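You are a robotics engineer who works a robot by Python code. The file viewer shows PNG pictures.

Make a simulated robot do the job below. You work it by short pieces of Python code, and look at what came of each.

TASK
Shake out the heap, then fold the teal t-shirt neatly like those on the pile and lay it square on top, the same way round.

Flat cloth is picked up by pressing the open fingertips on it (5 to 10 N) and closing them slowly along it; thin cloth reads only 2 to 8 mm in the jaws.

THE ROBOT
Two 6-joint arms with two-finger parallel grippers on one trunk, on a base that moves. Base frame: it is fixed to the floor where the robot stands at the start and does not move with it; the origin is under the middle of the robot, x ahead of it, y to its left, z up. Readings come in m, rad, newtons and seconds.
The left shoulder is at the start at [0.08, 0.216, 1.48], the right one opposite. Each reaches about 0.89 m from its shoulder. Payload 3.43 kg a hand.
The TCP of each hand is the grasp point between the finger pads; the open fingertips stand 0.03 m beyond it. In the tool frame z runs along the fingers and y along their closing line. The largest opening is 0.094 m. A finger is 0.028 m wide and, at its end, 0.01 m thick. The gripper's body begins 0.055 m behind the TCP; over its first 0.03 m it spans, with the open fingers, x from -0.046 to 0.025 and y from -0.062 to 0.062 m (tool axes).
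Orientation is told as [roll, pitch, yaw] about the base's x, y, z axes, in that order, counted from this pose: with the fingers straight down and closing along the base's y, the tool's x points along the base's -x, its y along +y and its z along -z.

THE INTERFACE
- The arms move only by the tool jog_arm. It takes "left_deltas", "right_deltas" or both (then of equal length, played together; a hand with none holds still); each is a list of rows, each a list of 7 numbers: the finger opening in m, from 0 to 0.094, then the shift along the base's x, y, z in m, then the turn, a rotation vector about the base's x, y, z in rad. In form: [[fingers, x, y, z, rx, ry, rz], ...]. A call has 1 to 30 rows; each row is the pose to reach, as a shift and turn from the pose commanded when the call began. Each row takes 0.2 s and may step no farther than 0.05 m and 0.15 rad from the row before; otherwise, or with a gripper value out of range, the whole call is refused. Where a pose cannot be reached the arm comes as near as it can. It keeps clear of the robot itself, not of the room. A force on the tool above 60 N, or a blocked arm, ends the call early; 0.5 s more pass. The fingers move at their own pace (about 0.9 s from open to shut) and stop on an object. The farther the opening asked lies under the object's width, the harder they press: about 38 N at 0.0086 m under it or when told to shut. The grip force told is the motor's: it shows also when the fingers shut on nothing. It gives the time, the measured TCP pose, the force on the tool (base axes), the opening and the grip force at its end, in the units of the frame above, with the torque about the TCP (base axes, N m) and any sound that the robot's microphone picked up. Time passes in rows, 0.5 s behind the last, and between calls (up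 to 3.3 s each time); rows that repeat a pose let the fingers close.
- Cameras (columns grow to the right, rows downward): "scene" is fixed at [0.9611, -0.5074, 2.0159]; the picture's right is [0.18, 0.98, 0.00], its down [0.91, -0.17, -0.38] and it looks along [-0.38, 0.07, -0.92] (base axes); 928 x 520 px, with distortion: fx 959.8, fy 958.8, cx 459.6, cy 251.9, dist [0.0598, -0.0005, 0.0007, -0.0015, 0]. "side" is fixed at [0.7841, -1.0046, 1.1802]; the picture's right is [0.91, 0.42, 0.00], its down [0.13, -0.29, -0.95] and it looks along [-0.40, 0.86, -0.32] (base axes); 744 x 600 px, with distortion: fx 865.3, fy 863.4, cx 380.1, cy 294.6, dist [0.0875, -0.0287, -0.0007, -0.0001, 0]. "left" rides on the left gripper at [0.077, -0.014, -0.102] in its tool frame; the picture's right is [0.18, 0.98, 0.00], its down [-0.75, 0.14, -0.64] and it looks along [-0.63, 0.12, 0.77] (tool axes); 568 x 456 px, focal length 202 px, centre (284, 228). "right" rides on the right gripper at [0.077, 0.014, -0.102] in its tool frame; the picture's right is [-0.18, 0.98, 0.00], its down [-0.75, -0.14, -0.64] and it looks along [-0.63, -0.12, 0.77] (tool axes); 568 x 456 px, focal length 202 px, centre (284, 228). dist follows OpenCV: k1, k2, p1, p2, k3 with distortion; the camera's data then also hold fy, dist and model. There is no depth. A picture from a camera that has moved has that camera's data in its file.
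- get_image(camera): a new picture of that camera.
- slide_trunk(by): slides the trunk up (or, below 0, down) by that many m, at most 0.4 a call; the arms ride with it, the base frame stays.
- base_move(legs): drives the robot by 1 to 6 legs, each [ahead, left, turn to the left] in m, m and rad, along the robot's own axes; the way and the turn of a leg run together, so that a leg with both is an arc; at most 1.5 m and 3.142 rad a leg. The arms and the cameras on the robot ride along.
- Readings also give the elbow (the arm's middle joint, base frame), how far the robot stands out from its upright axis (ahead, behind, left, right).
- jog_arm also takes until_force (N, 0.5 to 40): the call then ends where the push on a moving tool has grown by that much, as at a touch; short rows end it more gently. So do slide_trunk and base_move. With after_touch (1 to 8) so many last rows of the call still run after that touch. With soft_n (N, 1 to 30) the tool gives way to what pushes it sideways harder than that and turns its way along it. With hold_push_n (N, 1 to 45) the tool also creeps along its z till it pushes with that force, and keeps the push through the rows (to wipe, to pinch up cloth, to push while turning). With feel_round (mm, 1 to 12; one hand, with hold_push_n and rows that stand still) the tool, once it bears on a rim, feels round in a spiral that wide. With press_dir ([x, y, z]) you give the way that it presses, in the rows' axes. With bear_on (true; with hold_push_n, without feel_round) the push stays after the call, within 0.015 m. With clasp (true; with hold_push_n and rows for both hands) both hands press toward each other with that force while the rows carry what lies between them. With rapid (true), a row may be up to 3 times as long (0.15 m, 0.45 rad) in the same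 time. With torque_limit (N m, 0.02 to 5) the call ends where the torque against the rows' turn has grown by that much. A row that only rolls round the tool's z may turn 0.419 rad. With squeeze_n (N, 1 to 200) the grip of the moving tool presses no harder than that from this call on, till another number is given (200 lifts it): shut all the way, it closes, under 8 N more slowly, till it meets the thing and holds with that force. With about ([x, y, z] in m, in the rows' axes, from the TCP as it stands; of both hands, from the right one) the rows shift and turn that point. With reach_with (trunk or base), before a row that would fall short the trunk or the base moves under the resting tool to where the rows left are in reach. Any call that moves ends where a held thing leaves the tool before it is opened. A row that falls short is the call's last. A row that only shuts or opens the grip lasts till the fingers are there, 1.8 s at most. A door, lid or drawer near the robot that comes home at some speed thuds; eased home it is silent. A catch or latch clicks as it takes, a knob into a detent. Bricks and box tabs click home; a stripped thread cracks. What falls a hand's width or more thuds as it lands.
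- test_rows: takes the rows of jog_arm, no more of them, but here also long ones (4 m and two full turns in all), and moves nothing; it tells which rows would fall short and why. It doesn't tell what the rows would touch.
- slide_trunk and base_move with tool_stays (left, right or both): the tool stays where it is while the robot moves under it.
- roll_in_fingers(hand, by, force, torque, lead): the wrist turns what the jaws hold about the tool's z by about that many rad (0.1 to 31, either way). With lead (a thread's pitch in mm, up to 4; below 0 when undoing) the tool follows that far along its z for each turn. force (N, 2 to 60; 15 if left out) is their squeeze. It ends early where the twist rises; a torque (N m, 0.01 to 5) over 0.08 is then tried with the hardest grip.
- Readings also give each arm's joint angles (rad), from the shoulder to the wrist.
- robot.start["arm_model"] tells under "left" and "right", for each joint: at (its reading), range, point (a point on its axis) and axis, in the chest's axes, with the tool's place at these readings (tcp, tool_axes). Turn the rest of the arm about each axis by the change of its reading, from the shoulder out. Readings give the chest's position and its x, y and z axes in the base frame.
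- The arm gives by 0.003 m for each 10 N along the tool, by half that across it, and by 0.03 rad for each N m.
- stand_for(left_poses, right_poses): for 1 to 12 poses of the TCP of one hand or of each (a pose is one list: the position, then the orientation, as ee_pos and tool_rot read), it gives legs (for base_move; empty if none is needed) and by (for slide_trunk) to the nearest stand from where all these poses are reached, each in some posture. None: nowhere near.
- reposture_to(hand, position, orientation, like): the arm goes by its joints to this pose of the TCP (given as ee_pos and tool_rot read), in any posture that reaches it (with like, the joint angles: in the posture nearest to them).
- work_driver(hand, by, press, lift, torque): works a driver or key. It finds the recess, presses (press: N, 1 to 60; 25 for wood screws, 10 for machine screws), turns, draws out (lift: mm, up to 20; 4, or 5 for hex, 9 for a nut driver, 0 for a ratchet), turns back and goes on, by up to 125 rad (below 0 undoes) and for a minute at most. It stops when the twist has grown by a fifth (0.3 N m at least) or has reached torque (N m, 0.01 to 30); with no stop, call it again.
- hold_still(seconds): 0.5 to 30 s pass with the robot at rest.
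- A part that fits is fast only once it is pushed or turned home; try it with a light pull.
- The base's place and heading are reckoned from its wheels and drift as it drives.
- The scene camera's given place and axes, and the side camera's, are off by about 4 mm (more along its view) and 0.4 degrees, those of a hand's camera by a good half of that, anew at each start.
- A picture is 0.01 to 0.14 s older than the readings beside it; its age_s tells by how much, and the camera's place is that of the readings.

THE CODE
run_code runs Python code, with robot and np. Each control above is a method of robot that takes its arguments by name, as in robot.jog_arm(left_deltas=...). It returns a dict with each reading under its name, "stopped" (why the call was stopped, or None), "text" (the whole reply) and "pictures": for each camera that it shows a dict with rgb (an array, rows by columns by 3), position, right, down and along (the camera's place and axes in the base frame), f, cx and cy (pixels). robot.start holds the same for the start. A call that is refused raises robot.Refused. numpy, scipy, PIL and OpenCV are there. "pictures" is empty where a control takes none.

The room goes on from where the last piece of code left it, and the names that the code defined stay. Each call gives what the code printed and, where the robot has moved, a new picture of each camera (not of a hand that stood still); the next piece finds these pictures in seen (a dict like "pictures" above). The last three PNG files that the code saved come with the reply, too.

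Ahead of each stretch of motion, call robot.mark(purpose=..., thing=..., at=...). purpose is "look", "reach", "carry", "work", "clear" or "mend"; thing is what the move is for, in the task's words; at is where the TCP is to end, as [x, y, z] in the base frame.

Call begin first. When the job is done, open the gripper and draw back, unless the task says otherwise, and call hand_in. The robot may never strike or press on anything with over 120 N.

Request:
begin()

```text
The code runs in /workdir/runs/start0.
t: 0.0
left_ee_pos: [0.5314, -0.0144, 1.0464]
left_tool_rot: [0.0, 0.002, 0.002]
left_contact_force: [0.0, 0.0, 0.0]
left_wrist_torque: [0.0, 0.0, 0.0]
left_opening: 0.0939
left_grip_force: 0.1
left_joint angles: [-0.471, 0.468, 0.0, 1.466, 0.0, -1.936, 0.473]
left_elbow: [0.255, 0.126, 1.173]
right_ee_pos: [0.3016, -0.4636, 1.0119]
right_tool_rot: [0.0, 0.0, 0.0]
right_contact_force: [0.0, 0.0, 0.0]
right_wrist_torque: [0.0, 0.0, 0.0]
right_opening: 0.0939
right_grip_force: 0.1
right_joint angles: [0.841, -0.023, 0.0, 2.028, -0.002, -2.005, -0.841]
right_elbow: [0.099, -0.237, 1.117]
trunk travel left (down, up): [-0.812, 0.028]
robot x, y, heading: [0.0006, -0.0014, 0.002]
stands out: [0.58, 0.33, 0.31, 0.52]
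chest position: [0.0003, -0.0001, 1.48]
chest axes: [[1.0, 0.0, -0.0002], [0.0, 1.0, 0.0001], [0.0002, -0.0001, 1.0]]
at 0 s; pictures: scene, right, left, side
```

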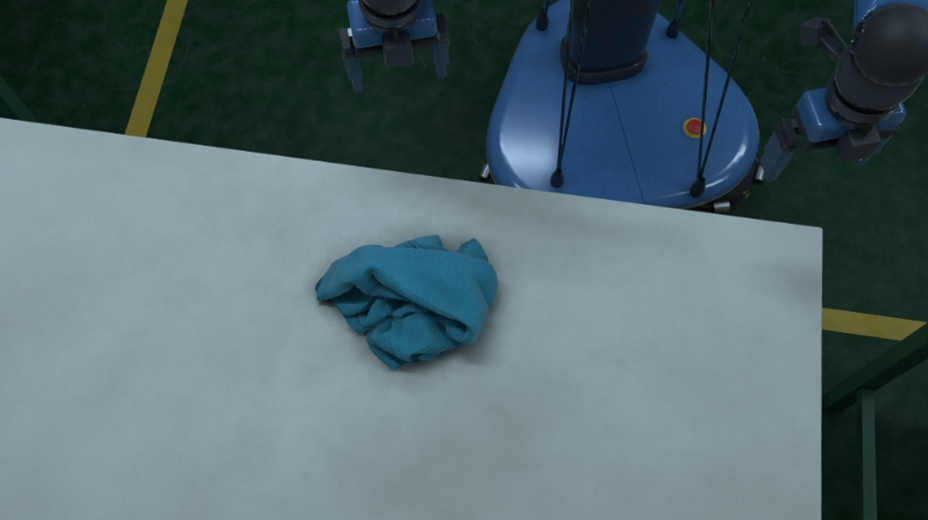

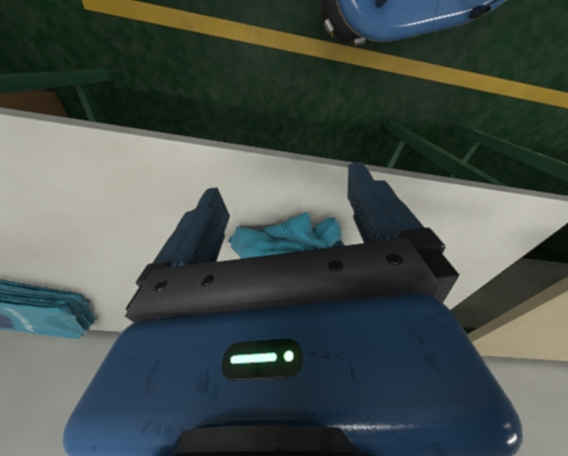

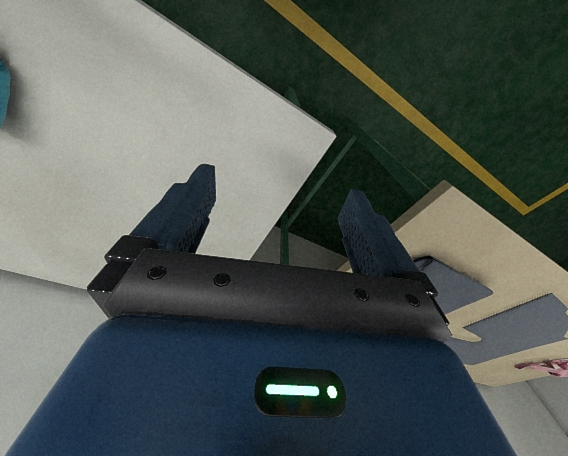

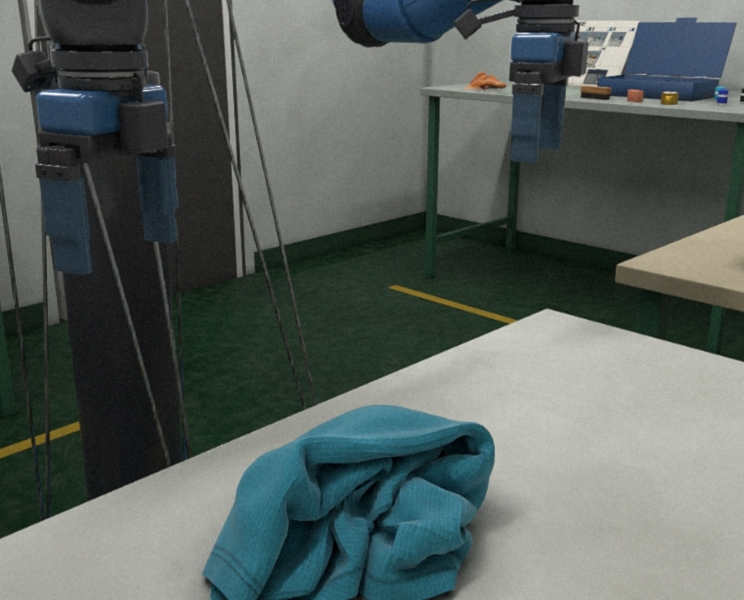

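```python
import os, json
print(os.getcwd(), os.listdir('.'))
s=robot.start
for k,v in s.items():
    if k=='pictures':
        for c,p in v.items():
            print(c,{kk:(vv if kk!='rgb' else vv.shape) for kk,vv in p.items()})
    else: print(k,v)
print([m for m in dir(robot) if not m.startswith('_')])
```

```text
/workdir/runs/start0 ['now.json', '.link', '.new', '.mark', '.shown', 'printed.txt', 'pics']
stopped None
text t: 0.0
left_ee_pos: [0.5314, -0.0144, 1.0464]
left_tool_rot: [0.0, 0.002, 0.002]
left_contact_force: [0.0, 0.0, 0.0]
left_wrist_torque: [0.0, 0.0, 0.0]
left_opening: 0.0939
left_grip_force: 0.1
left_joint angles: [-0.471, 0.468, 0.0, 1.466, 0.0, -1.936, 0.473]
left_elbow: [0.255, 0.126, 1.173]
right_ee_pos: [0.3016, -0.4636, 1.0119]
right_tool_rot: [0.0, 0.0, 0.0]
right_contact_force: [0.0, 0.0, 0.0]
right_wrist_torque: [0.0, 0.0, 0.0]
right_opening: 0.0939
right_grip_force: 0.1
right_joint angles: [0.841, -0.023, 0.0, 2.028, -0.002, -2.005, -0.841]
right_elbow: [0.099, -0.237, 1.117]
trunk travel left (down, up): [-0.812, 0.028]
robot x, y, heading: [0.0006, -0.0014, 0.002]
stands out: [0.58, 0.33, 0.31, 0.52]
chest position: [0.0003, -0.0001, 1.48]
chest axes: [[1.0, 0.0, -0.0002], [0.0, 1.0, 0.0001], [0.0002, -0.0001, 1.0]]
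t 0.0
left_ee_pos [0.5314, -0.0144, 1.0464]
left_tool_rot [0.0, 0.002, 0.002]
left_contact_force [0.0, 0.0, 0.0]
left_wrist_torque [0.0, 0.0, 0.0]
left_opening 0.0939
left_grip_force 0.1
left_joint angles [-0.471, 0.468, 0.0, 1.466, 0.0, -1.936, 0.473]
left_elbow [0.255, 0.126, 1.173]
right_ee_pos [0.3016, -0.4636, 1.0119]
right_tool_rot [0.0, 0.0, 0.0]
right_contact_force [0.0, 0.0, 0.0]
right_wrist_torque [0.0, 0.0, 0.0]
right_opening 0.0939
right_grip_force 0.1
right_joint angles [0.841, -0.023, 0.0, 2.028, -0.002, -2.005, -0.841]
right_elbow [0.099, -0.237, 1.117]
trunk travel left (down, up) [-0.812, 0.028]
robot x, y, heading [0.0006, -0.0014, 0.002]
stands out [0.58, 0.33, 0.31, 0.52]
chest position [0.0003, -0.0001, 1.48]
chest axes [[1.0, 0.0, -0.0002], [0.0, 1.0, 0.0001], [0.0002, -0.0001, 1.0]]
scene {'position': array([ 0.9611, -0.5074,  2.0159]), 'right': array([0.1827, 0.9832, 0.    ]), 'down': array([ 0.9075, -0.1687, -0.3846]), 'along': array([-0.3781,  0.0703, -0.9231]), 'f': 959.8, 'cx': 459.6, 'cy': 251.9, 'fy': 958.8, 'dist': array([ 0.0598, -0.0005,  0.0007, -0.0015,  0.    ]), 'model': 'radial', 'age_s': 0.119, 'rgb': (520, 928, 3)}
right {'position': array([ 0.2253, -0.45  ,  1.1139]), 'right': array([1.849e-01, 9.828e-01, 5.000e-04]), 'down': array([ 0.7538, -0.1422,  0.6416]), 'along': array([ 0.6306, -0.1182, -0.7671]), 'f': 201.7, 'cx': 284.0, 'cy': 228.0, 'age_s': 0.117, 'rgb': (456, 568, 3)}
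left {'position': array([ 0.4547, -0.029 ,  1.1489]), 'right': array([-0.1853,  0.9827,  0.0014]), 'down': array([0.7537, 0.1411, 0.6418]), 'along': array([ 0.6305,  0.12  , -0.7669]), 'f': 201.7, 'cx': 284.0, 'cy': 228.0, 'age_s': 0.105, 'rgb': (456, 568, 3)}
side {'position': array([ 0.7841, -1.0046,  1.1802]), 'right': array([0.9077, 0.4196, 0.    ]), 'down': array([ 0.1334, -0.2886, -0.9481]), 'along': array([-0.3978,  0.8606, -0.318 ]), 'f': 865.3, 'cx': 380.1, 'cy': 294.6, 'fy': 863.4, 'dist': array([ 0.0875, -0.0287, -0.0007, -0.0001,  0.    ]), 'model': 'radial', 'age_s': 0.114, 'rgb': (600, 744, 3)}
arm_model {'left': {'at': [-0.47106, 0.4681, 0.0, 1.46625, 0.00035, -1.93487, 0.47298], 'range': [[-1.8675, 1.8675], [-1.15192, 2.16421], [0.0, 0.0], [0.03491, 2.56563], [-2.86234, 2.86234], [-2.00713, 2.00713], [-3.00197, 3.00197]], 'point': [[0.0797, 0.2158, 0.1021], [0.0797, 0.2158, 0.0002], [0.1234, 0.1935, -0.0968], [0.2549, 0.1265, -0.3065], [0.3513, 0.0775, -0.305], [0.5311, -0.0141, -0.2281], [0.5311, -0.0142, -0.2981]], 'axis': [[-0.0002, 0.0001, 1.0], [-0.4539, -0.8911, 0.0], [0.0, 0.0, 0.0], [-0.4539, -0.8911, 0.0], [-0.8328, 0.4242, -0.3557], [-0.454, -0.891, 0.0004], [0.0005, 0.0001, 1.0]], 'slides': [False, False, False, False, False, False, False], 'tcp': [0.531, -0.0142, -0.4331], 'tool_axes': [[-1.0, -0.0017, 0.0005], [-0.0017, 1.0, -0.0001], [-0.0005, -0.0001, -1.0]]}, 'right': {'at': [0.84125, -0.02286, 0.0, 2.02842, -0.00087, -2.00556, -0.8416], 'range': [[-1.8675, 1.8675], [-1.15192, 2.16421], [0.0, 0.0], [0.03491, 2.56563], [-2.86234, 2.86234], [-2.00713, 2.00713], [-3.00197, 3.00197]], 'point': [[0.0797, -0.2155, 0.1021], [0.0797, -0.2155, 0.0002], [0.0781, -0.2136, -0.1085], [0.0989, -0.2369, -0.3629], [0.1707, -0.3173, -0.3537], [0.3013, -0.4633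, -0.2627], [0.3012, -0.4633, -0.3327]], 'axis': [[0.0002, -0.0001, -1.0], [-0.7455, -0.6665, -0.0001], [0.0, 0.0, 0.0], [-0.7455, -0.6665, -0.0001], [0.6044, -0.6761, 0.4214], [-0.7457, -0.6662, 0.0008], [-0.0004, -0.0007, -1.0]], 'slides': [False, False, False, False, False, False, False], 'tcp': [0.3012, -0.4634, -0.4677], 'tool_axes': [[-1.0, 0.0001, 0.0004], [0.0001, 1.0, -0.0007], [-0.0004, -0.0007, -1.0]]}}
['Refused', 'start']
at 0 s; pictures: none, as the robot has not moved
```

```python
import cv2
from PIL import Image, ImageDraw
from scipy.spatial.transform import Rotation as Rot
np.set_printoptions(precision=4, suppress=True, linewidth=150)
def K_(p): return np.array([[p['f'],0,p['cx']],[0,p.get('fy',p['f']),p['cy']],[0,0,1.]])
def D_(p): return np.array(p.get('dist',np.zeros(5)),float)
def R_(p):
    R=np.array([p['right'],p['down'],p['along']],float)
    u,_,vt=np.linalg.svd(R); return u@vt
def ray(p,uv):
    n=cv2.undistortPoints(np.array(uv,float).reshape(-1,1,2),K_(p),D_(p)).reshape(-1,2)
    d=np.c_[n,np.ones(len(n))]@R_(p)
    return d/np.linalg.norm(d,axis=1,keepdims=True)
def onz(p,uv,z):
    d=ray(p,uv); o=np.array(p['position'])
    r=o+d*((z-o[2])/d[:,2])[:,None]
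    return r[0] if np.array(uv).ndim==1 else r
def proj(p,X):
    X=np.array(X,float); one=X.ndim==1
    Xc=(X.reshape(-1,3)-p['position'])@R_(p).T
    x=Xc[:,0]/Xc[:,2]; y=Xc[:,1]/Xc[:,2]; k1,k2,p1,p2,k3=D_(p); r2=x*x+y*y
    f=1+k1*r2+k2*r2*r2+k3*r2**3
    xd=x*f+2*p1*x*y+p2*(r2+2*x*x); yd=y*f+p1*(r2+2*y*y)+2*p2*x*y
    uv=np.c_[xd*p['f']+p['cx'],yd*p.get('fy',p['f'])+p['cy']]
    uv[Xc[:,2]<=0.01]=-1e4
    return uv[0] if one else uv
def tri(obs):
    A=np.zeros((3,3));b=np.zeros(3);L=[]
    for p,uv in obs:
        d=ray(p,uv)[0];M=np.eye(3)-np.outer(d,d);A+=M;b+=M@p['position'];L.append((M,p['position']))
    X=np.linalg.solve(A,b)
    return X,[round(float(np.linalg.norm(M@(X-o))),4) for M,o in L]
def crop(p,box,sc,name,gain=1.0,grid=None):
    rgb=p['rgb'] if isinstance(p,dict) else p
    x0,y0,x1,y1=box
    im=np.clip(rgb[y0:y1,x0:x1].astype(float)*gain,0,255).astype(np.uint8)
    im=cv2.resize(im,None,fx=sc,fy=sc,interpolation=cv2.INTER_CUBIC)
    im=Image.fromarray(im)
    if grid:
        d=ImageDraw.Draw(im)
        for x in range((x0//grid+1)*grid,x1,grid):
            d.line([((x-x0+.5)*sc,0),((x-x0+.5)*sc,8)],fill=(255,255,0)); d.text(((x-x0)*sc+3,8),str(x),fill=(255,255,0))
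        for y in range((y0//grid+1)*grid,y1,grid):
            d.line([(0,(y-y0+.5)*sc),(8,(y-y0+.5)*sc)],fill=(255,255,0)); d.text((10,(y-y0)*sc-4),str(y),fill=(255,255,0))
    im.save(name)
P0=robot.start['pictures']
print(tri([(P0['scene'],(822,228)),(P0['side'],(548,309)),(P0['left'],(335,133))]))
print(tri([(P0['scene'],(822,228)),(P0['side'],(548,309))]))
crop(P0['scene'],(290,210,530,390),4,'a.png',1.6,20)
crop(P0['right'],(0,250,140,360),6,'b.png',1.2,20)
crop(P0['side'],(180,380,520,600),3,'c.png',1.5,20)
```

```text
(array([0.527 , 0.0747, 0.8   ]), [0.0096, 0.0055, 0.0055])
(array([0.5225, 0.0857, 0.7932]), [0.0057, 0.0057])
at 0 s; pictures: a.png, b.png, c.png
```

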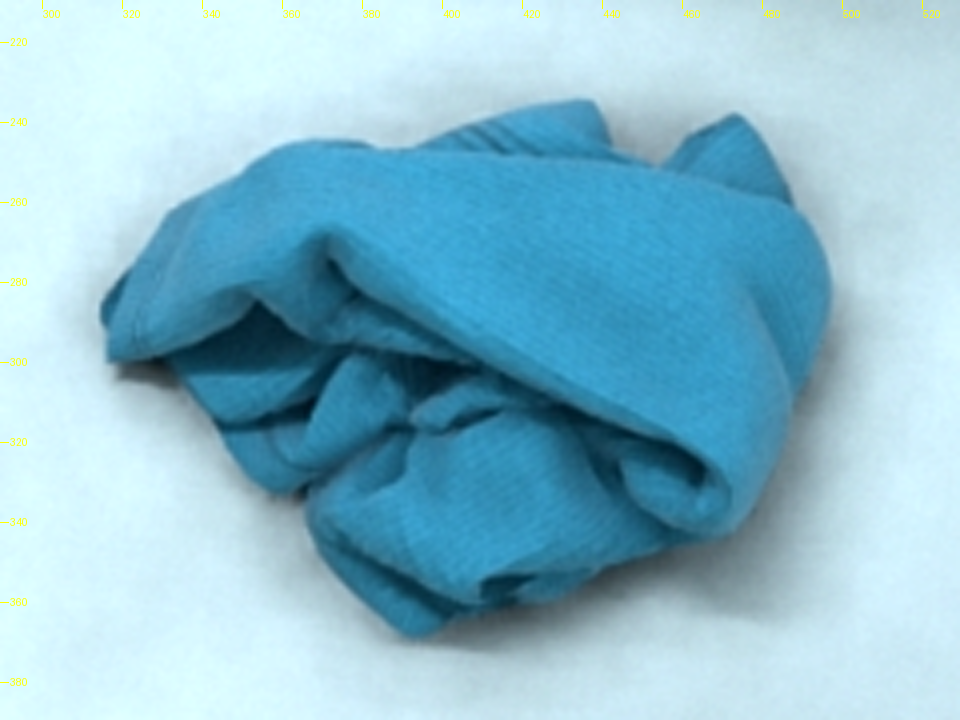

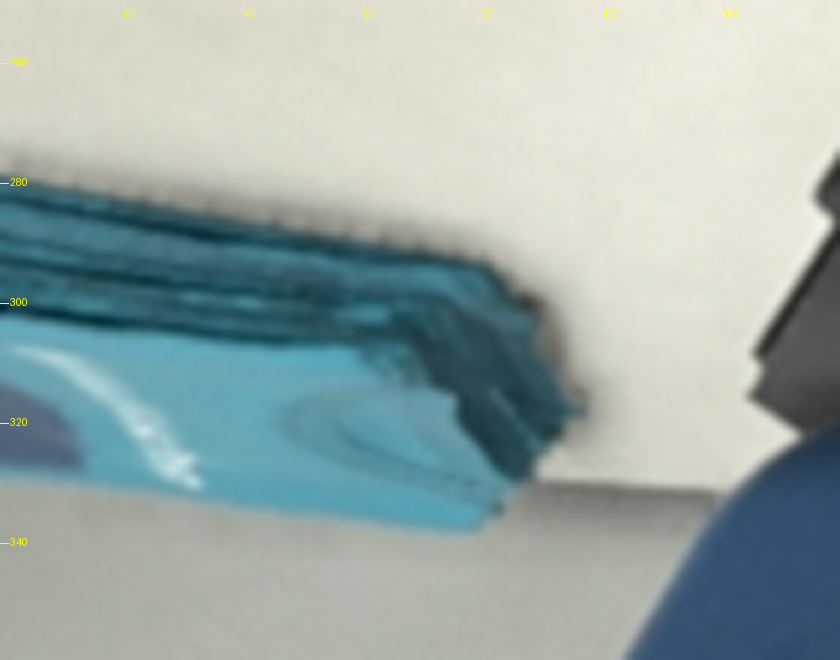

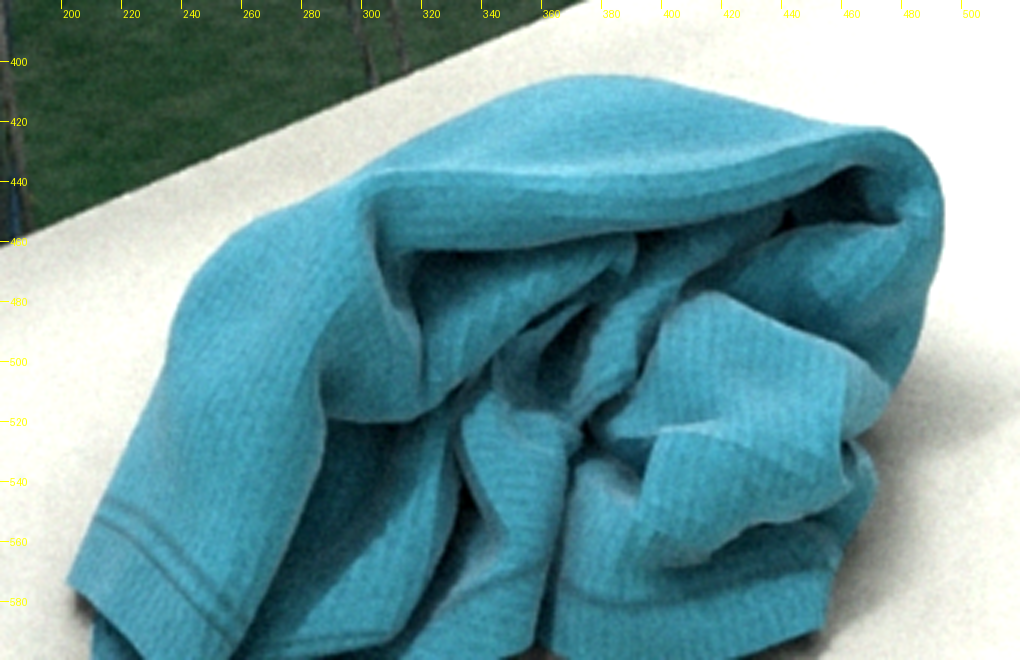

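```python
ZT=0.80
def ortho(p,xr,yr,z,res=0.002,name=None,gain=1.0,grid=0.1,marks=None):
    # robot's view: x up, y to the left
    xs=np.arange(xr[1],xr[0],-res); ys=np.arange(yr[1],yr[0],-res)
    X,Y=np.meshgrid(xs,ys,indexing='ij')
    uv=proj(p,np.c_[X.ravel(),Y.ravel(),np.full(X.size,z)]).reshape(X.shape+(2,)).astype(np.float32)
    im=cv2.remap(np.ascontiguousarray(p['rgb']),uv[...,0],uv[...,1],cv2.INTER_CUBIC)
    im=np.clip(im.astype(float)*gain,0,255).astype(np.uint8)
    if name:
        I=Image.fromarray(im); d=ImageDraw.Draw(I,'RGBA')
        if grid:
            for x in np.arange(np.ceil(xr[0]/grid)*grid,xr[1],grid):
                r=(xr[1]-x)/res; d.line([(0,r),(I.width,r)],fill=(255,255,0,70)); d.text((2,r),'%.2f'%x,fill=(255,0,0,255))
            for y in np.arange(np.ceil(yr[0]/grid)*grid,yr[1],grid):
                c=(yr[1]-y)/res; d.line([(c,0),(c,I.height)],fill=(255,255,0,70)); d.text((c+2,2),'%.2f'%y,fill=(255,0,0,255))
        for m in (marks or []):
            c=(yr[1]-m[1])/res; r=(xr[1]-m[0])/res; d.ellipse([c-3,r-3,c+3,r+3],outline=(255,0,0,255))
        I.save(name)
    return im
ortho(P0['scene'],(0.2,1.4),(-1.7,0.3),ZT,0.002,'a.png',1.4)
ortho(P0['right'],(0.2,1.4),(-1.9,0.3),ZT,0.002,'b.png',1.0)
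ortho(P0['left'],(0.2,1.4),(-1.0,0.8),ZT,0.002,'c.png',1.0)
print(onz(P0['scene'],[(0,118),(400,170),(822,228),(822,519),(0,519)],ZT))
print(onz(P0['side'],[(0,539),(548,309),(743,360)],ZT))
print(onz(P0['right'],[(0,108),(567,198),(80,293),(96,318),(0,278),(100,330)],ZT))
```

```text
[[ 0.1378 -1.024   0.8   ]
 [ 0.3234 -0.475   0.8   ]
 [ 0.519   0.0825  0.8   ]
 [ 0.8899 -0.0454  0.8   ]
 [ 0.7056 -1.0244  0.8   ]]
[[ 0.2924 -0.6121  0.8   ]
 [ 0.5335  0.0627  0.8   ]
 [ 0.7719 -0.0147  0.8   ]]
[[ 0.2039 -0.837   0.8   ]
 [ 0.5087  0.0169  0.8   ]
 [ 0.6095 -1.0981  0.8   ]
 [ 0.7435 -1.1659  0.8   ]
 [ 0.5125 -1.2426  0.8   ]
 [ 0.8225 -1.2198  0.8   ]]
at 0 s; pictures: a.png, b.png, c.png
```

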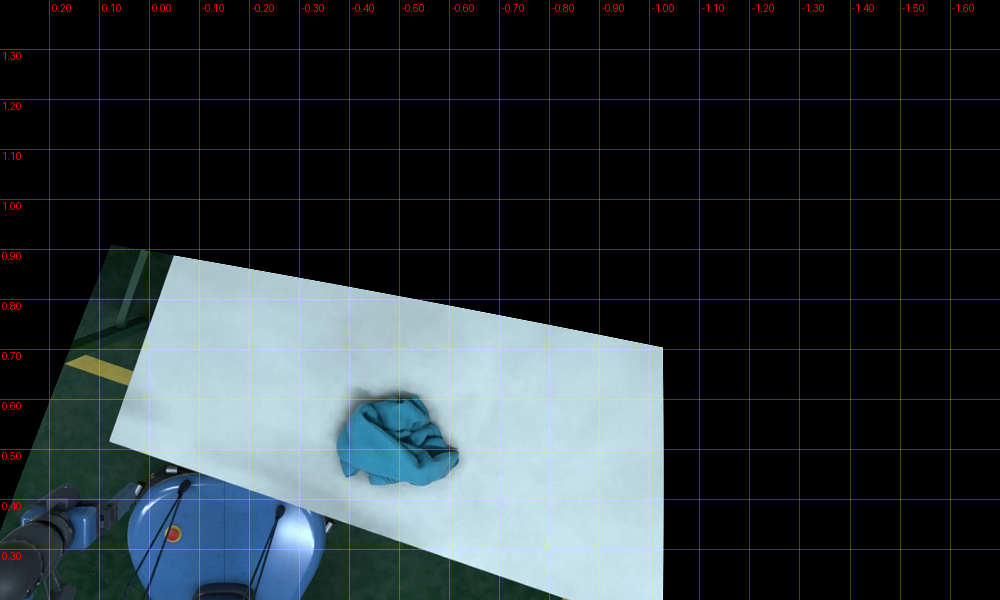

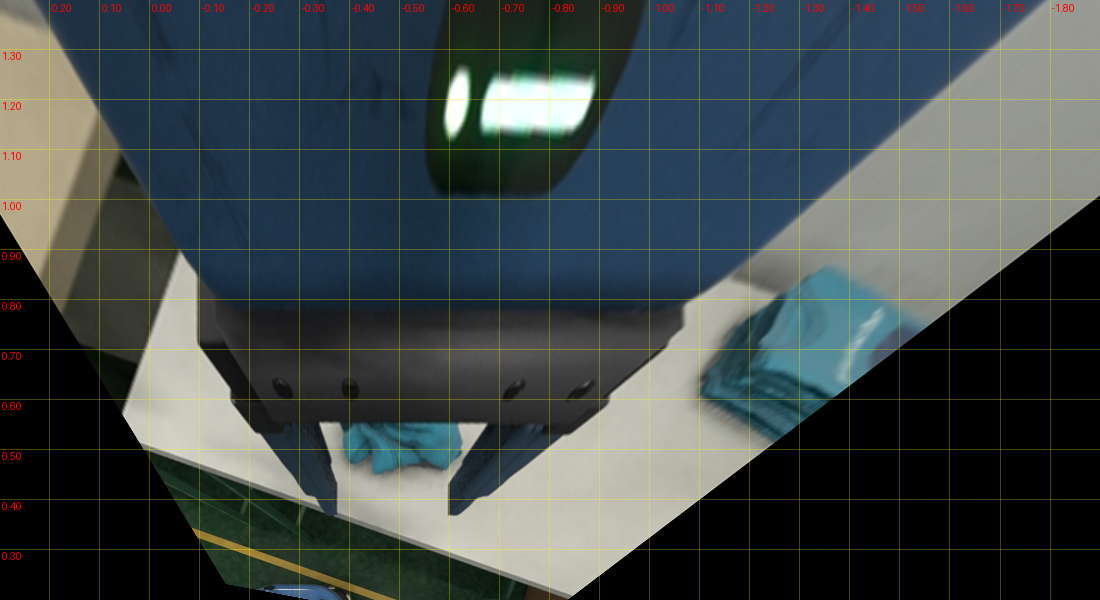

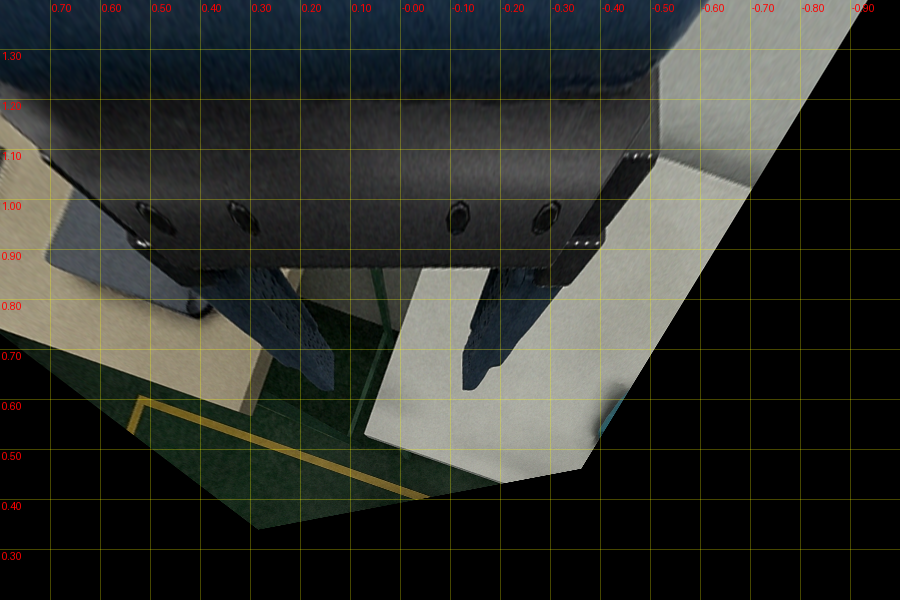

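```python
import time
def grab(cam,n=4):
    ims=[]
    for i in range(n):
        r=robot.get_image(camera=cam); p=r['pictures'][cam]; ims.append(p['rgb'].astype(float))
    p=dict(p); p['rgb']=np.mean(ims,0).round().astype(np.uint8); return p
t0=time.time()
S0={c:grab(c,4) for c in ['scene','side','right','left']}
print(time.time()-t0)
r=robot.get_image(camera='scene'); print({k:v for k,v in r.items() if k!='pictures'})
def enh(p,box,sc,name,clip=3.0,grid=20):
    rgb=p['rgb'] if isinstance(p,dict) else p
    x0,y0,x1,y1=box
    im=cv2.resize(rgb[y0:y1,x0:x1],None,fx=sc,fy=sc,interpolation=cv2.INTER_CUBIC)
    lab=cv2.cvtColor(im,cv2.COLOR_RGB2LAB)
    lab[...,0]=cv2.createCLAHE(clip,(4,4)).apply(lab[...,0])
    im=Image.fromarray(cv2.cvtColor(lab,cv2.COLOR_LAB2RGB))
    d=ImageDraw.Draw(im)
    if grid:
        for x in range((x0//grid+1)*grid,x1,grid):
            d.line([((x-x0+.5)*sc,0),((x-x0+.5)*sc,8)],fill=(255,0,0)); d.text(((x-x0)*sc+3,8),str(x),fill=(255,0,0))
        for y in range((y0//grid+1)*grid,y1,grid):
            d.line([(0,(y-y0+.5)*sc),(8,(y-y0+.5)*sc)],fill=(255,0,0)); d.text((10,(y-y0)*sc-4),str(y),fill=(255,0,0))
    im.save(name)
enh(S0['scene'],(300,220,510,380),5,'a.png')
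enh(S0['side'],(180,380,520,600),3,'b.png')
enh(S0['right'],(210,190,360,270),6,'c.png')
```

```text
7.268057346343994
{'stopped': None, 'text': 'taken', 'taken': ''}
at 0 s; pictures: a.png, b.png, c.png
```

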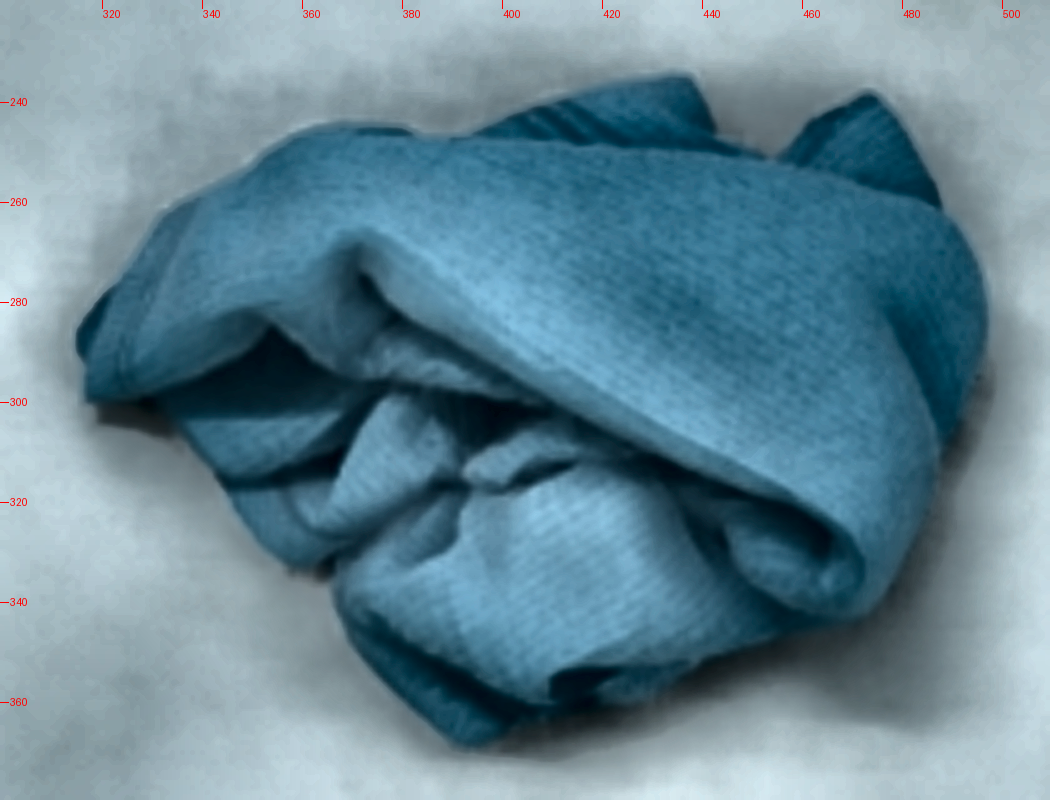

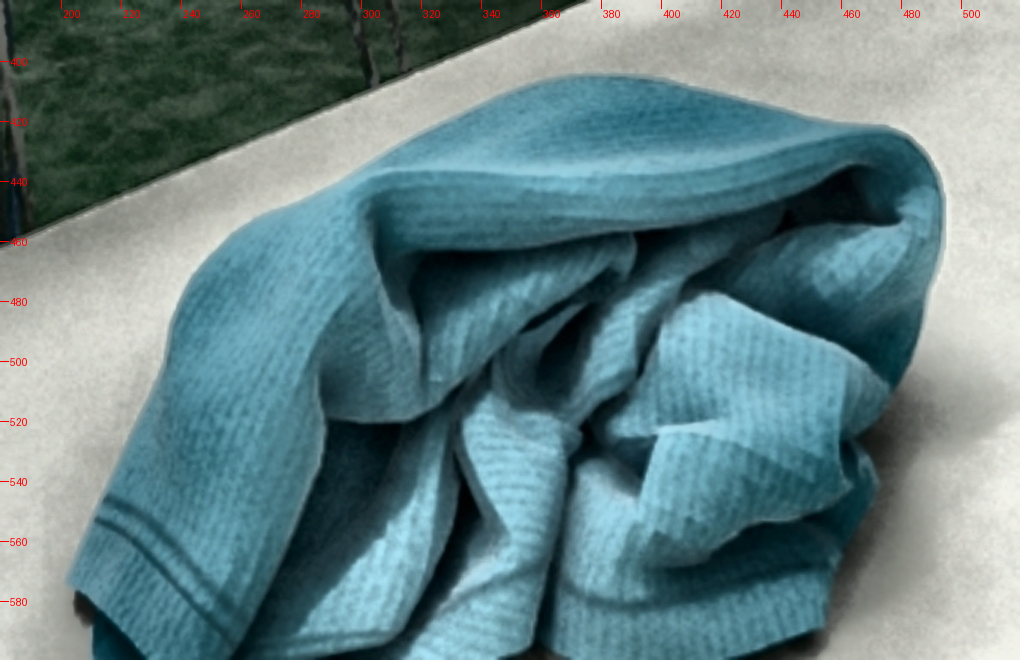

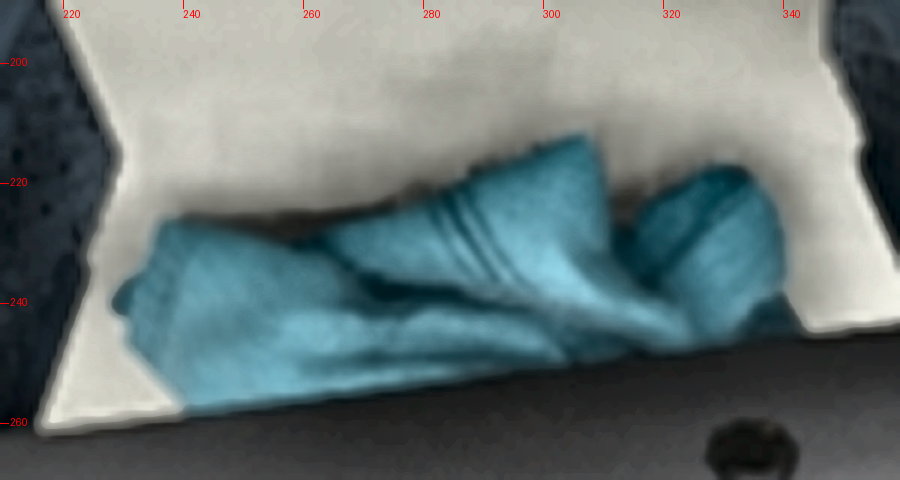

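```python
from scipy.optimize import least_squares
AM=robot.start['arm_model']
R0=np.diag([-1.,1.,-1.])
def rpy2R(rpy): return Rot.from_euler('xyz',rpy).as_matrix()@R0
def R2rpy(R): return Rot.from_matrix(R@R0.T).as_euler('xyz')
def rv(v): return Rot.from_rotvec(v).as_matrix()
def fk(h,q,pts=False):
    m=AM[h]; R=np.eye(3); t=np.zeros(3); P=[]
    for i in range(7):
        a=np.array(m['axis'][i]); p=np.array(m['point'][i]); P.append(R@p+t)
        if np.linalg.norm(a)<.5: continue
        Ri=rv(a/np.linalg.norm(a)*(q[i]-m['at'][i])); ti=p-Ri@p
        t=R@ti+t; R=R@Ri
    pos=R@np.array(m['tcp'])+t; Rt=R@np.array(m['tool_axes']).T
    return (pos,Rt,P) if pts else (pos,Rt)
JI=[0,1,3,4,5,6]
def ik(h,pos,R,q0):
    m=AM[h]; lo=np.array([m['range'][i][0] for i in JI]); hi=np.array([m['range'][i][1] for i in JI])
    def full(x): q=np.zeros(7); q[JI]=x; return q
    def f(x):
        p,Rt=fk(h,full(x)); return np.r_[p-pos,0.3*Rot.from_matrix(Rt@R.T).as_rotvec()]
    s=least_squares(f,np.clip(np.array(q0)[JI],lo+1e-4,hi-1e-4),bounds=(lo,hi),xtol=1e-6,ftol=1e-8,max_nfev=60)
    return full(s.x),float(np.linalg.norm(s.fun))
for h in ['left','right']:
    print(fk(h,robot.start[h+'_joint angles']))
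    m=AM[h];P=np.array(m['point']);print(np.linalg.norm(P[3]-P[1]),np.linalg.norm(P[5]-P[3]),np.linalg.norm(np.array(m['tcp'])-P[5]))
# heap features
for nm,a,b in [('hem corner',(317,299),(203,573)),('ridge',(371,266),(303,438)),('roll',(467,326),(466,440)),('collar corner',(394,368),(454,588))]:
    print(nm,tri([(S0['scene'],a),(S0['side'],b)]))
# table edge fit
def edge_pts(p,xs,y0f,sgn,w=8):
    g=p['rgb'].astype(float).mean(2); out=[]
    for x in xs:
        y0=int(round(y0f(x))); col=g[y0-w:y0+w+1,x]; d=np.diff(col)*sgn; i=int(np.argmax(d)); a=max(i-2,0); b=min(i+3,len(d))
        ww=np.clip(d[a:b],0,None); out.append((x,y0-w+.5+np.sum(ww*np.arange(a,b))/ww.sum()))
    return np.array(out)
E={}
E['scene']=edge_pts(S0['scene'],list(range(10,110,10))+list(range(170,470,10))+list(range(750,815,10)),lambda x:118+110*x/822,1)
E['side']=edge_pts(S0['side'],list(range(10,280,10))+list(range(340,540,10)),lambda x:539-230*x/548,1)
for c in E:
  for z in (0.79,0.80,0.81):
    W=onz(S0[c],E[c],z); k=np.polyfit(W[:,1],W[:,0],1); print(c,z,np.arctan(k[0]),np.polyval(k,[-0.5,0]),np.std(W[:,0]-np.polyval(k,W[:,1])))
crop(S0['scene'],(320,0,480,110),6,'a.png',2.0,20)
crop(S0['scene'],(740,60,928,200),5,'b.png',2.0,20)
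crop(S0['side'],(0,0,620,300),2,'c.png',1.5,20)
```

```text
(array([ 0.5308, -0.014 , -0.4332]), array([[-1.    , -0.0019, -0.0017],
       [-0.0019,  1.    ,  0.0009],
       [ 0.0017,  0.0009, -1.    ]]))
0.3643273528023939 0.31968947433407935 0.205000048780482
(array([ 0.3011, -0.4635, -0.4679]), array([[-1.    ,  0.0009, -0.0012],
       [ 0.0009,  1.    , -0.0014],
       [ 0.0012, -0.0014, -1.    ]]))
0.3642364753837814 0.31978549060268513 0.205000048780482
hem corner (array([ 0.4937, -0.6178,  0.8287]), [0.0127, 0.0127])
ridge (array([ 0.5033, -0.534 ,  0.8926]), [0.0037, 0.0037])
roll (array([ 0.59  , -0.4285,  0.8584]), [0.0013, 0.0013])
collar corner (array([ 0.6145, -0.5283,  0.8014]), [0.0051, 0.0051])
scene 0.79 0.3319206205557957 [0.3118 0.4842] 0.0001362115269061374
scene 0.8 0.33192062055579563 [0.3172 0.4895] 0.00013510041240326877
scene 0.81 0.33192062055579535 [0.3225 0.4948] 0.00013398929790039518
side 0.79 0.3396286648211545 [0.3142 0.4909] 0.00015435900534914326
side 0.8 0.339628664821154 [0.3308 0.5075] 0.00015040311079894187
side 0.81 0.33962866482115345 [0.3474 0.5241] 0.0001464472162487287
at 0 s; pictures: a.png, b.png, c.png
```

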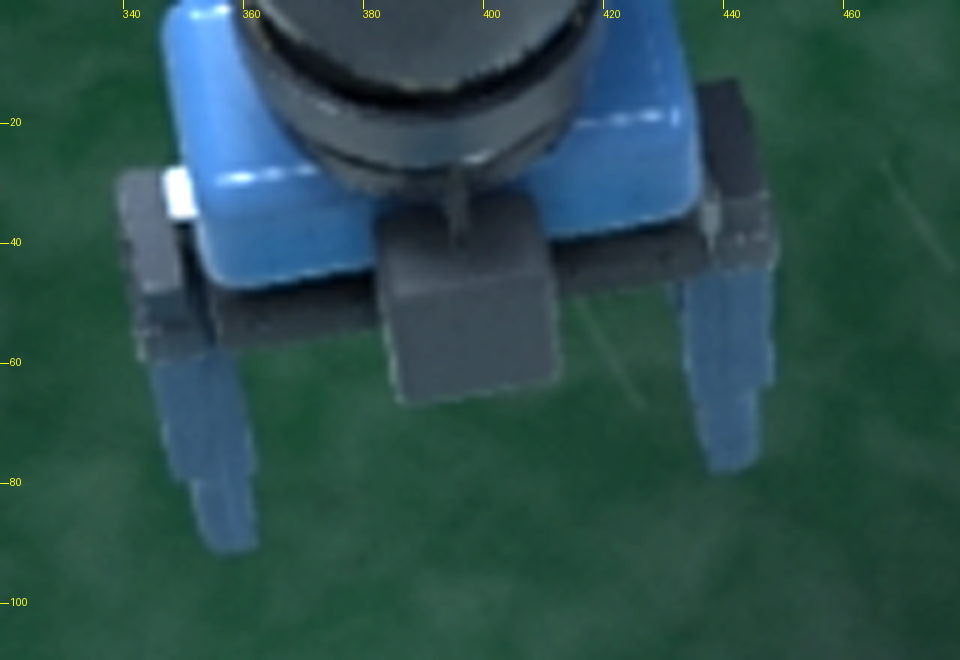

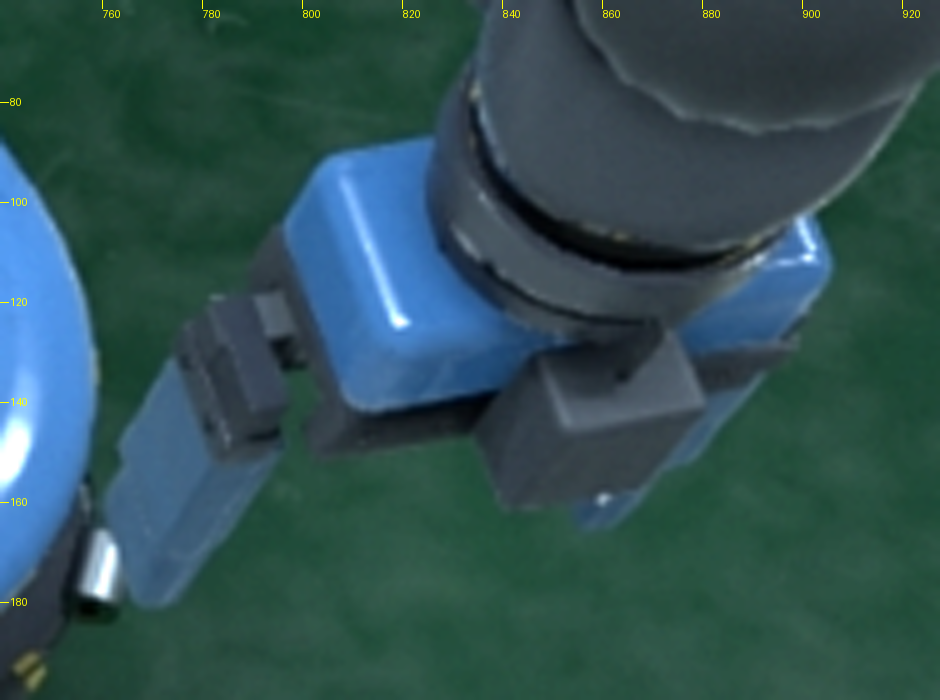

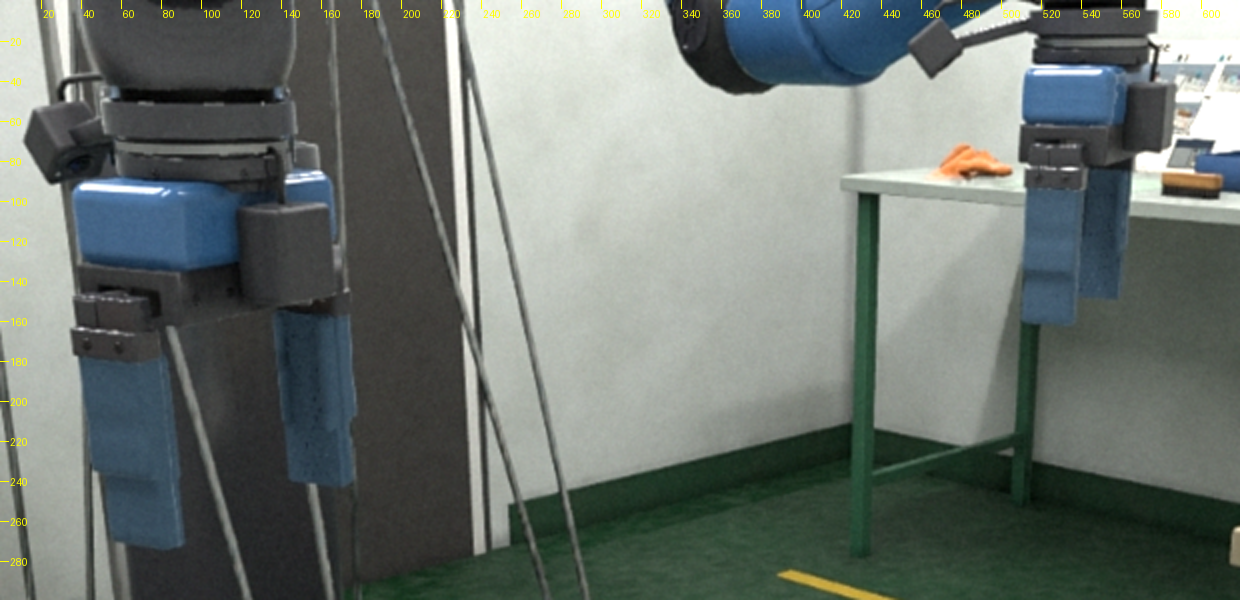

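```python
def toolpt(r,h,p): return np.array(r[h+'_ee_pos'])+rpy2R(r[h+'_tool_rot'])@np.array(p)
s=robot.start
CAL={'scene':[],'side':[]}
def addcal(c,r,h,p,uv): CAL[c].append((toolpt(r,h,p),np.array(uv,float)))
addcal('scene',s,'right',(-.014,-.052,.03),(358.0,90.8)); addcal('scene',s,'right',(-.014,.052,.03),(441.2,77.6))
addcal('scene',s,'left',(-.014,-.052,.03),(770.3,180.3)); addcal('scene',s,'left',(-.014,.052,.03),(858.5,164.8))
addcal('side',s,'right',(0,-.057,.03),(72,271)); addcal('side',s,'right',(0,.047,.03),(159.5,241))
addcal('side',s,'left',(0,-.057,.03),(524,160.7)); addcal('side',s,'left',(-.014,.047,.03),(558.5,148.3))
for c in CAL:
    for X,uv in CAL[c]: print(c,proj(S0[c],X),uv)
def adj(p,x):
    q=dict(p); R=R_(p)@rv(x[:3]).T; q['right'],q['down'],q['along']=R; q['position']=np.array(p['position'])+x[3:6]; return q
E['right']=edge_pts(S0['right'],list(range(10,170,10))+list(range(240,340,10))+list(range(420,550,10)),lambda x:113+ (201-113)*x/567,1,w=3)
def res(x):
    a=adj(S0['scene'],x[:6]); b=adj(S0['side'],x[6:12]); z=x[12]; th=x[13]; C=x[14:16]
    u=np.array([np.cos(th),np.sin(th)]); out=[]
    for c,p in (('scene',a),('side',b)):
        for X,uv in CAL[c]: out+=list((proj(p,X)-uv)/1.2)
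        W=onz(p,E[c][[0,len(E[c])//2,-1]],z); out+=list((W[:,:2]-C)@u/0.0007)
    out+=list((proj(a,np.r_[C,z])-(822.3,227.8))/1.0)+list((proj(b,np.r_[C,z])-(548,308.7))/1.0)+list((proj(S0['left'],np.r_[C,z])-(335.5,133))/1.5)
    v=np.array([-u[1],u[0]]); out.append((onz(a,(821.5,519),z)[:2]-C)@v/0.001); out.append((onz(b,(743,360),z)[:2]-C)@v/0.002)
    out+=list(x[:3]/0.006)+list(x[3:6]/0.005)+list(x[6:9]/0.006)+list(x[9:12]/0.005)
    return np.array(out)
sol=least_squares(res,np.r_[np.zeros(12),0.8,-0.335,0.52,0.08]); print(sol.x,sol.fun)
```

```text
scene [358.3588 102.1148] [358.   90.8]
scene [440.5978  89.1389] [441.2  77.6]
scene [770.1241 193.6547] [770.3 180.3]
scene [857.6532 178.528 ] [858.5 164.8]
side [ 74.2681 273.6603] [ 72. 271.]
side [161.3671 241.9773] [159.5 241. ]
side [527.6745 160.454 ] [524.  160.7]
side [563.0154 147.543 ] [558.5 148.3]
[-0.0039 -0.0051 -0.0027  0.0061 -0.0002 -0.0038  0.0035 -0.0001 -0.0012  0.0038 -0.0038 -0.0022  0.7976 -0.3356  0.5341  0.0764] [ 0.2779  0.1873 -0.4302  0.1062  0.7583  0.3855  0.4008  0.3848 -0.1871  0.2181  0.0283  0.1238  0.3062 -0.405  -0.4153 -0.0065 -0.0266  0.6933
 -0.1627  0.0858 -0.3435 -0.0446 -0.2684 -0.5139 -0.4858 -0.9929  1.455   2.2967  0.5305  0.2761 -0.6432 -0.8564 -0.455   1.2213 -0.0306 -0.7501
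  0.5865 -0.0131 -0.1952  0.7618 -0.763  -0.4489]
at 0 s; pictures: none, as the robot has not moved
```

```python
XC={'scene':sol.x[:6].copy(),'side':sol.x[6:12].copy()}
ZT=0.798; TH=-0.3356; C0=np.array([0.5341,0.0764,0.])
RW=rv([0,0,TH])
def W2B(p): return np.array(p,float)@RW.T+C0
def B2W(p): return (np.array(p,float)-C0)@RW
def cam(c,p=None,n=3):
    # camera in the table frame (u into the table, v to the left, z up)
    if p is None: p=grab(c,n)
    q=adj(p,XC[c]) if c in XC else dict(p)
    q['position']=B2W(q['position'])
    for k in ('right','down','along'): q[k]=np.array(q[k])@RW
    return q
sc=adj(S0['scene'],XC['scene'])
print('wheels',onz(sc,[(485,173),(722,207),(760,174)],0.08))
print('rod feet',onz(sc,[(557,178),(697,187),(542,22),(673,30)],0.25))
print('rod feet',onz(sc,[(557,178),(697,187),(542,22),(673,30)],0.2))
SC=cam('scene',S0['scene']); SD=cam('side',S0['side'])
print(SC['position'],SD['position'])
print(onz(SC,[(0,118),(0,519),(822,519),(460,519)],ZT))
for nm,a,b in [('hem corner',(317,299),(255,600)),('hem 2',(326,297),(255,594)),('ridge',(371,266),(303,438)),('roll',(467,326),(466,440)),('collar corner',(394,368),(454,588)),('v',(391,316),(373,523)),('hole',(352,283),(289,520))]:
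    print(nm,tri([(SC,a),(SD,b)]))
ortho(SC,(-0.05,0.45),(-0.85,-0.25),ZT+0.03,0.0007,'a.png',1.5,0.05)
RC=cam('right',S0['right'])
ortho(RC,(0.2,0.8),(-1.6,-0.9),ZT+0.055,0.001,'b.png',1.2,0.05)
crop(S0['right'],(0,0,568,230),2,'c.png',2.0,20)
```

```text
wheels [[ 0.0098 -0.2743  0.08  ]
 [ 0.1906  0.2233  0.08  ]
 [ 0.128   0.3293  0.08  ]]
rod feet [[ 0.1329 -0.1523  0.25  ]
 [ 0.2062  0.1223  0.25  ]
 [-0.2456 -0.0998  0.25  ]
 [-0.1707  0.1755  0.25  ]]
rod feet [[ 0.1092 -0.1422  0.2   ]
 [ 0.1846  0.1401  0.2   ]
 [-0.28   -0.0882  0.2   ]
 [-0.203   0.1948  0.2   ]]
[ 0.6013 -0.4087  2.0121] [ 0.5969 -0.9407  1.178 ]
[[ 0.0014 -1.1659  0.798 ]
 [ 0.5362 -0.9828  0.798 ]
 [ 0.3911  0.001   0.798 ]
 [ 0.4585 -0.433   0.798 ]]
hem corner (array([ 0.213 , -0.6595,  0.817 ]), [0.0019, 0.0019])
hem 2 (array([ 0.2048, -0.6508,  0.8114]), [0.0003, 0.0003])
ridge (array([ 0.1826, -0.5873,  0.8923]), [0.0005, 0.0005])
roll (array([ 0.2297, -0.4594,  0.8585]), [0.0031, 0.0031])
collar corner (array([ 0.2853, -0.5455,  0.8015]), [0.0007, 0.0007])
v (array([ 0.2236, -0.559 ,  0.8295]), [0.0008, 0.0008])
hole (array([ 0.1937, -0.6135,  0.845 ]), [0.0016, 0.0016])
at 0 s; pictures: a.png, b.png, c.png
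```

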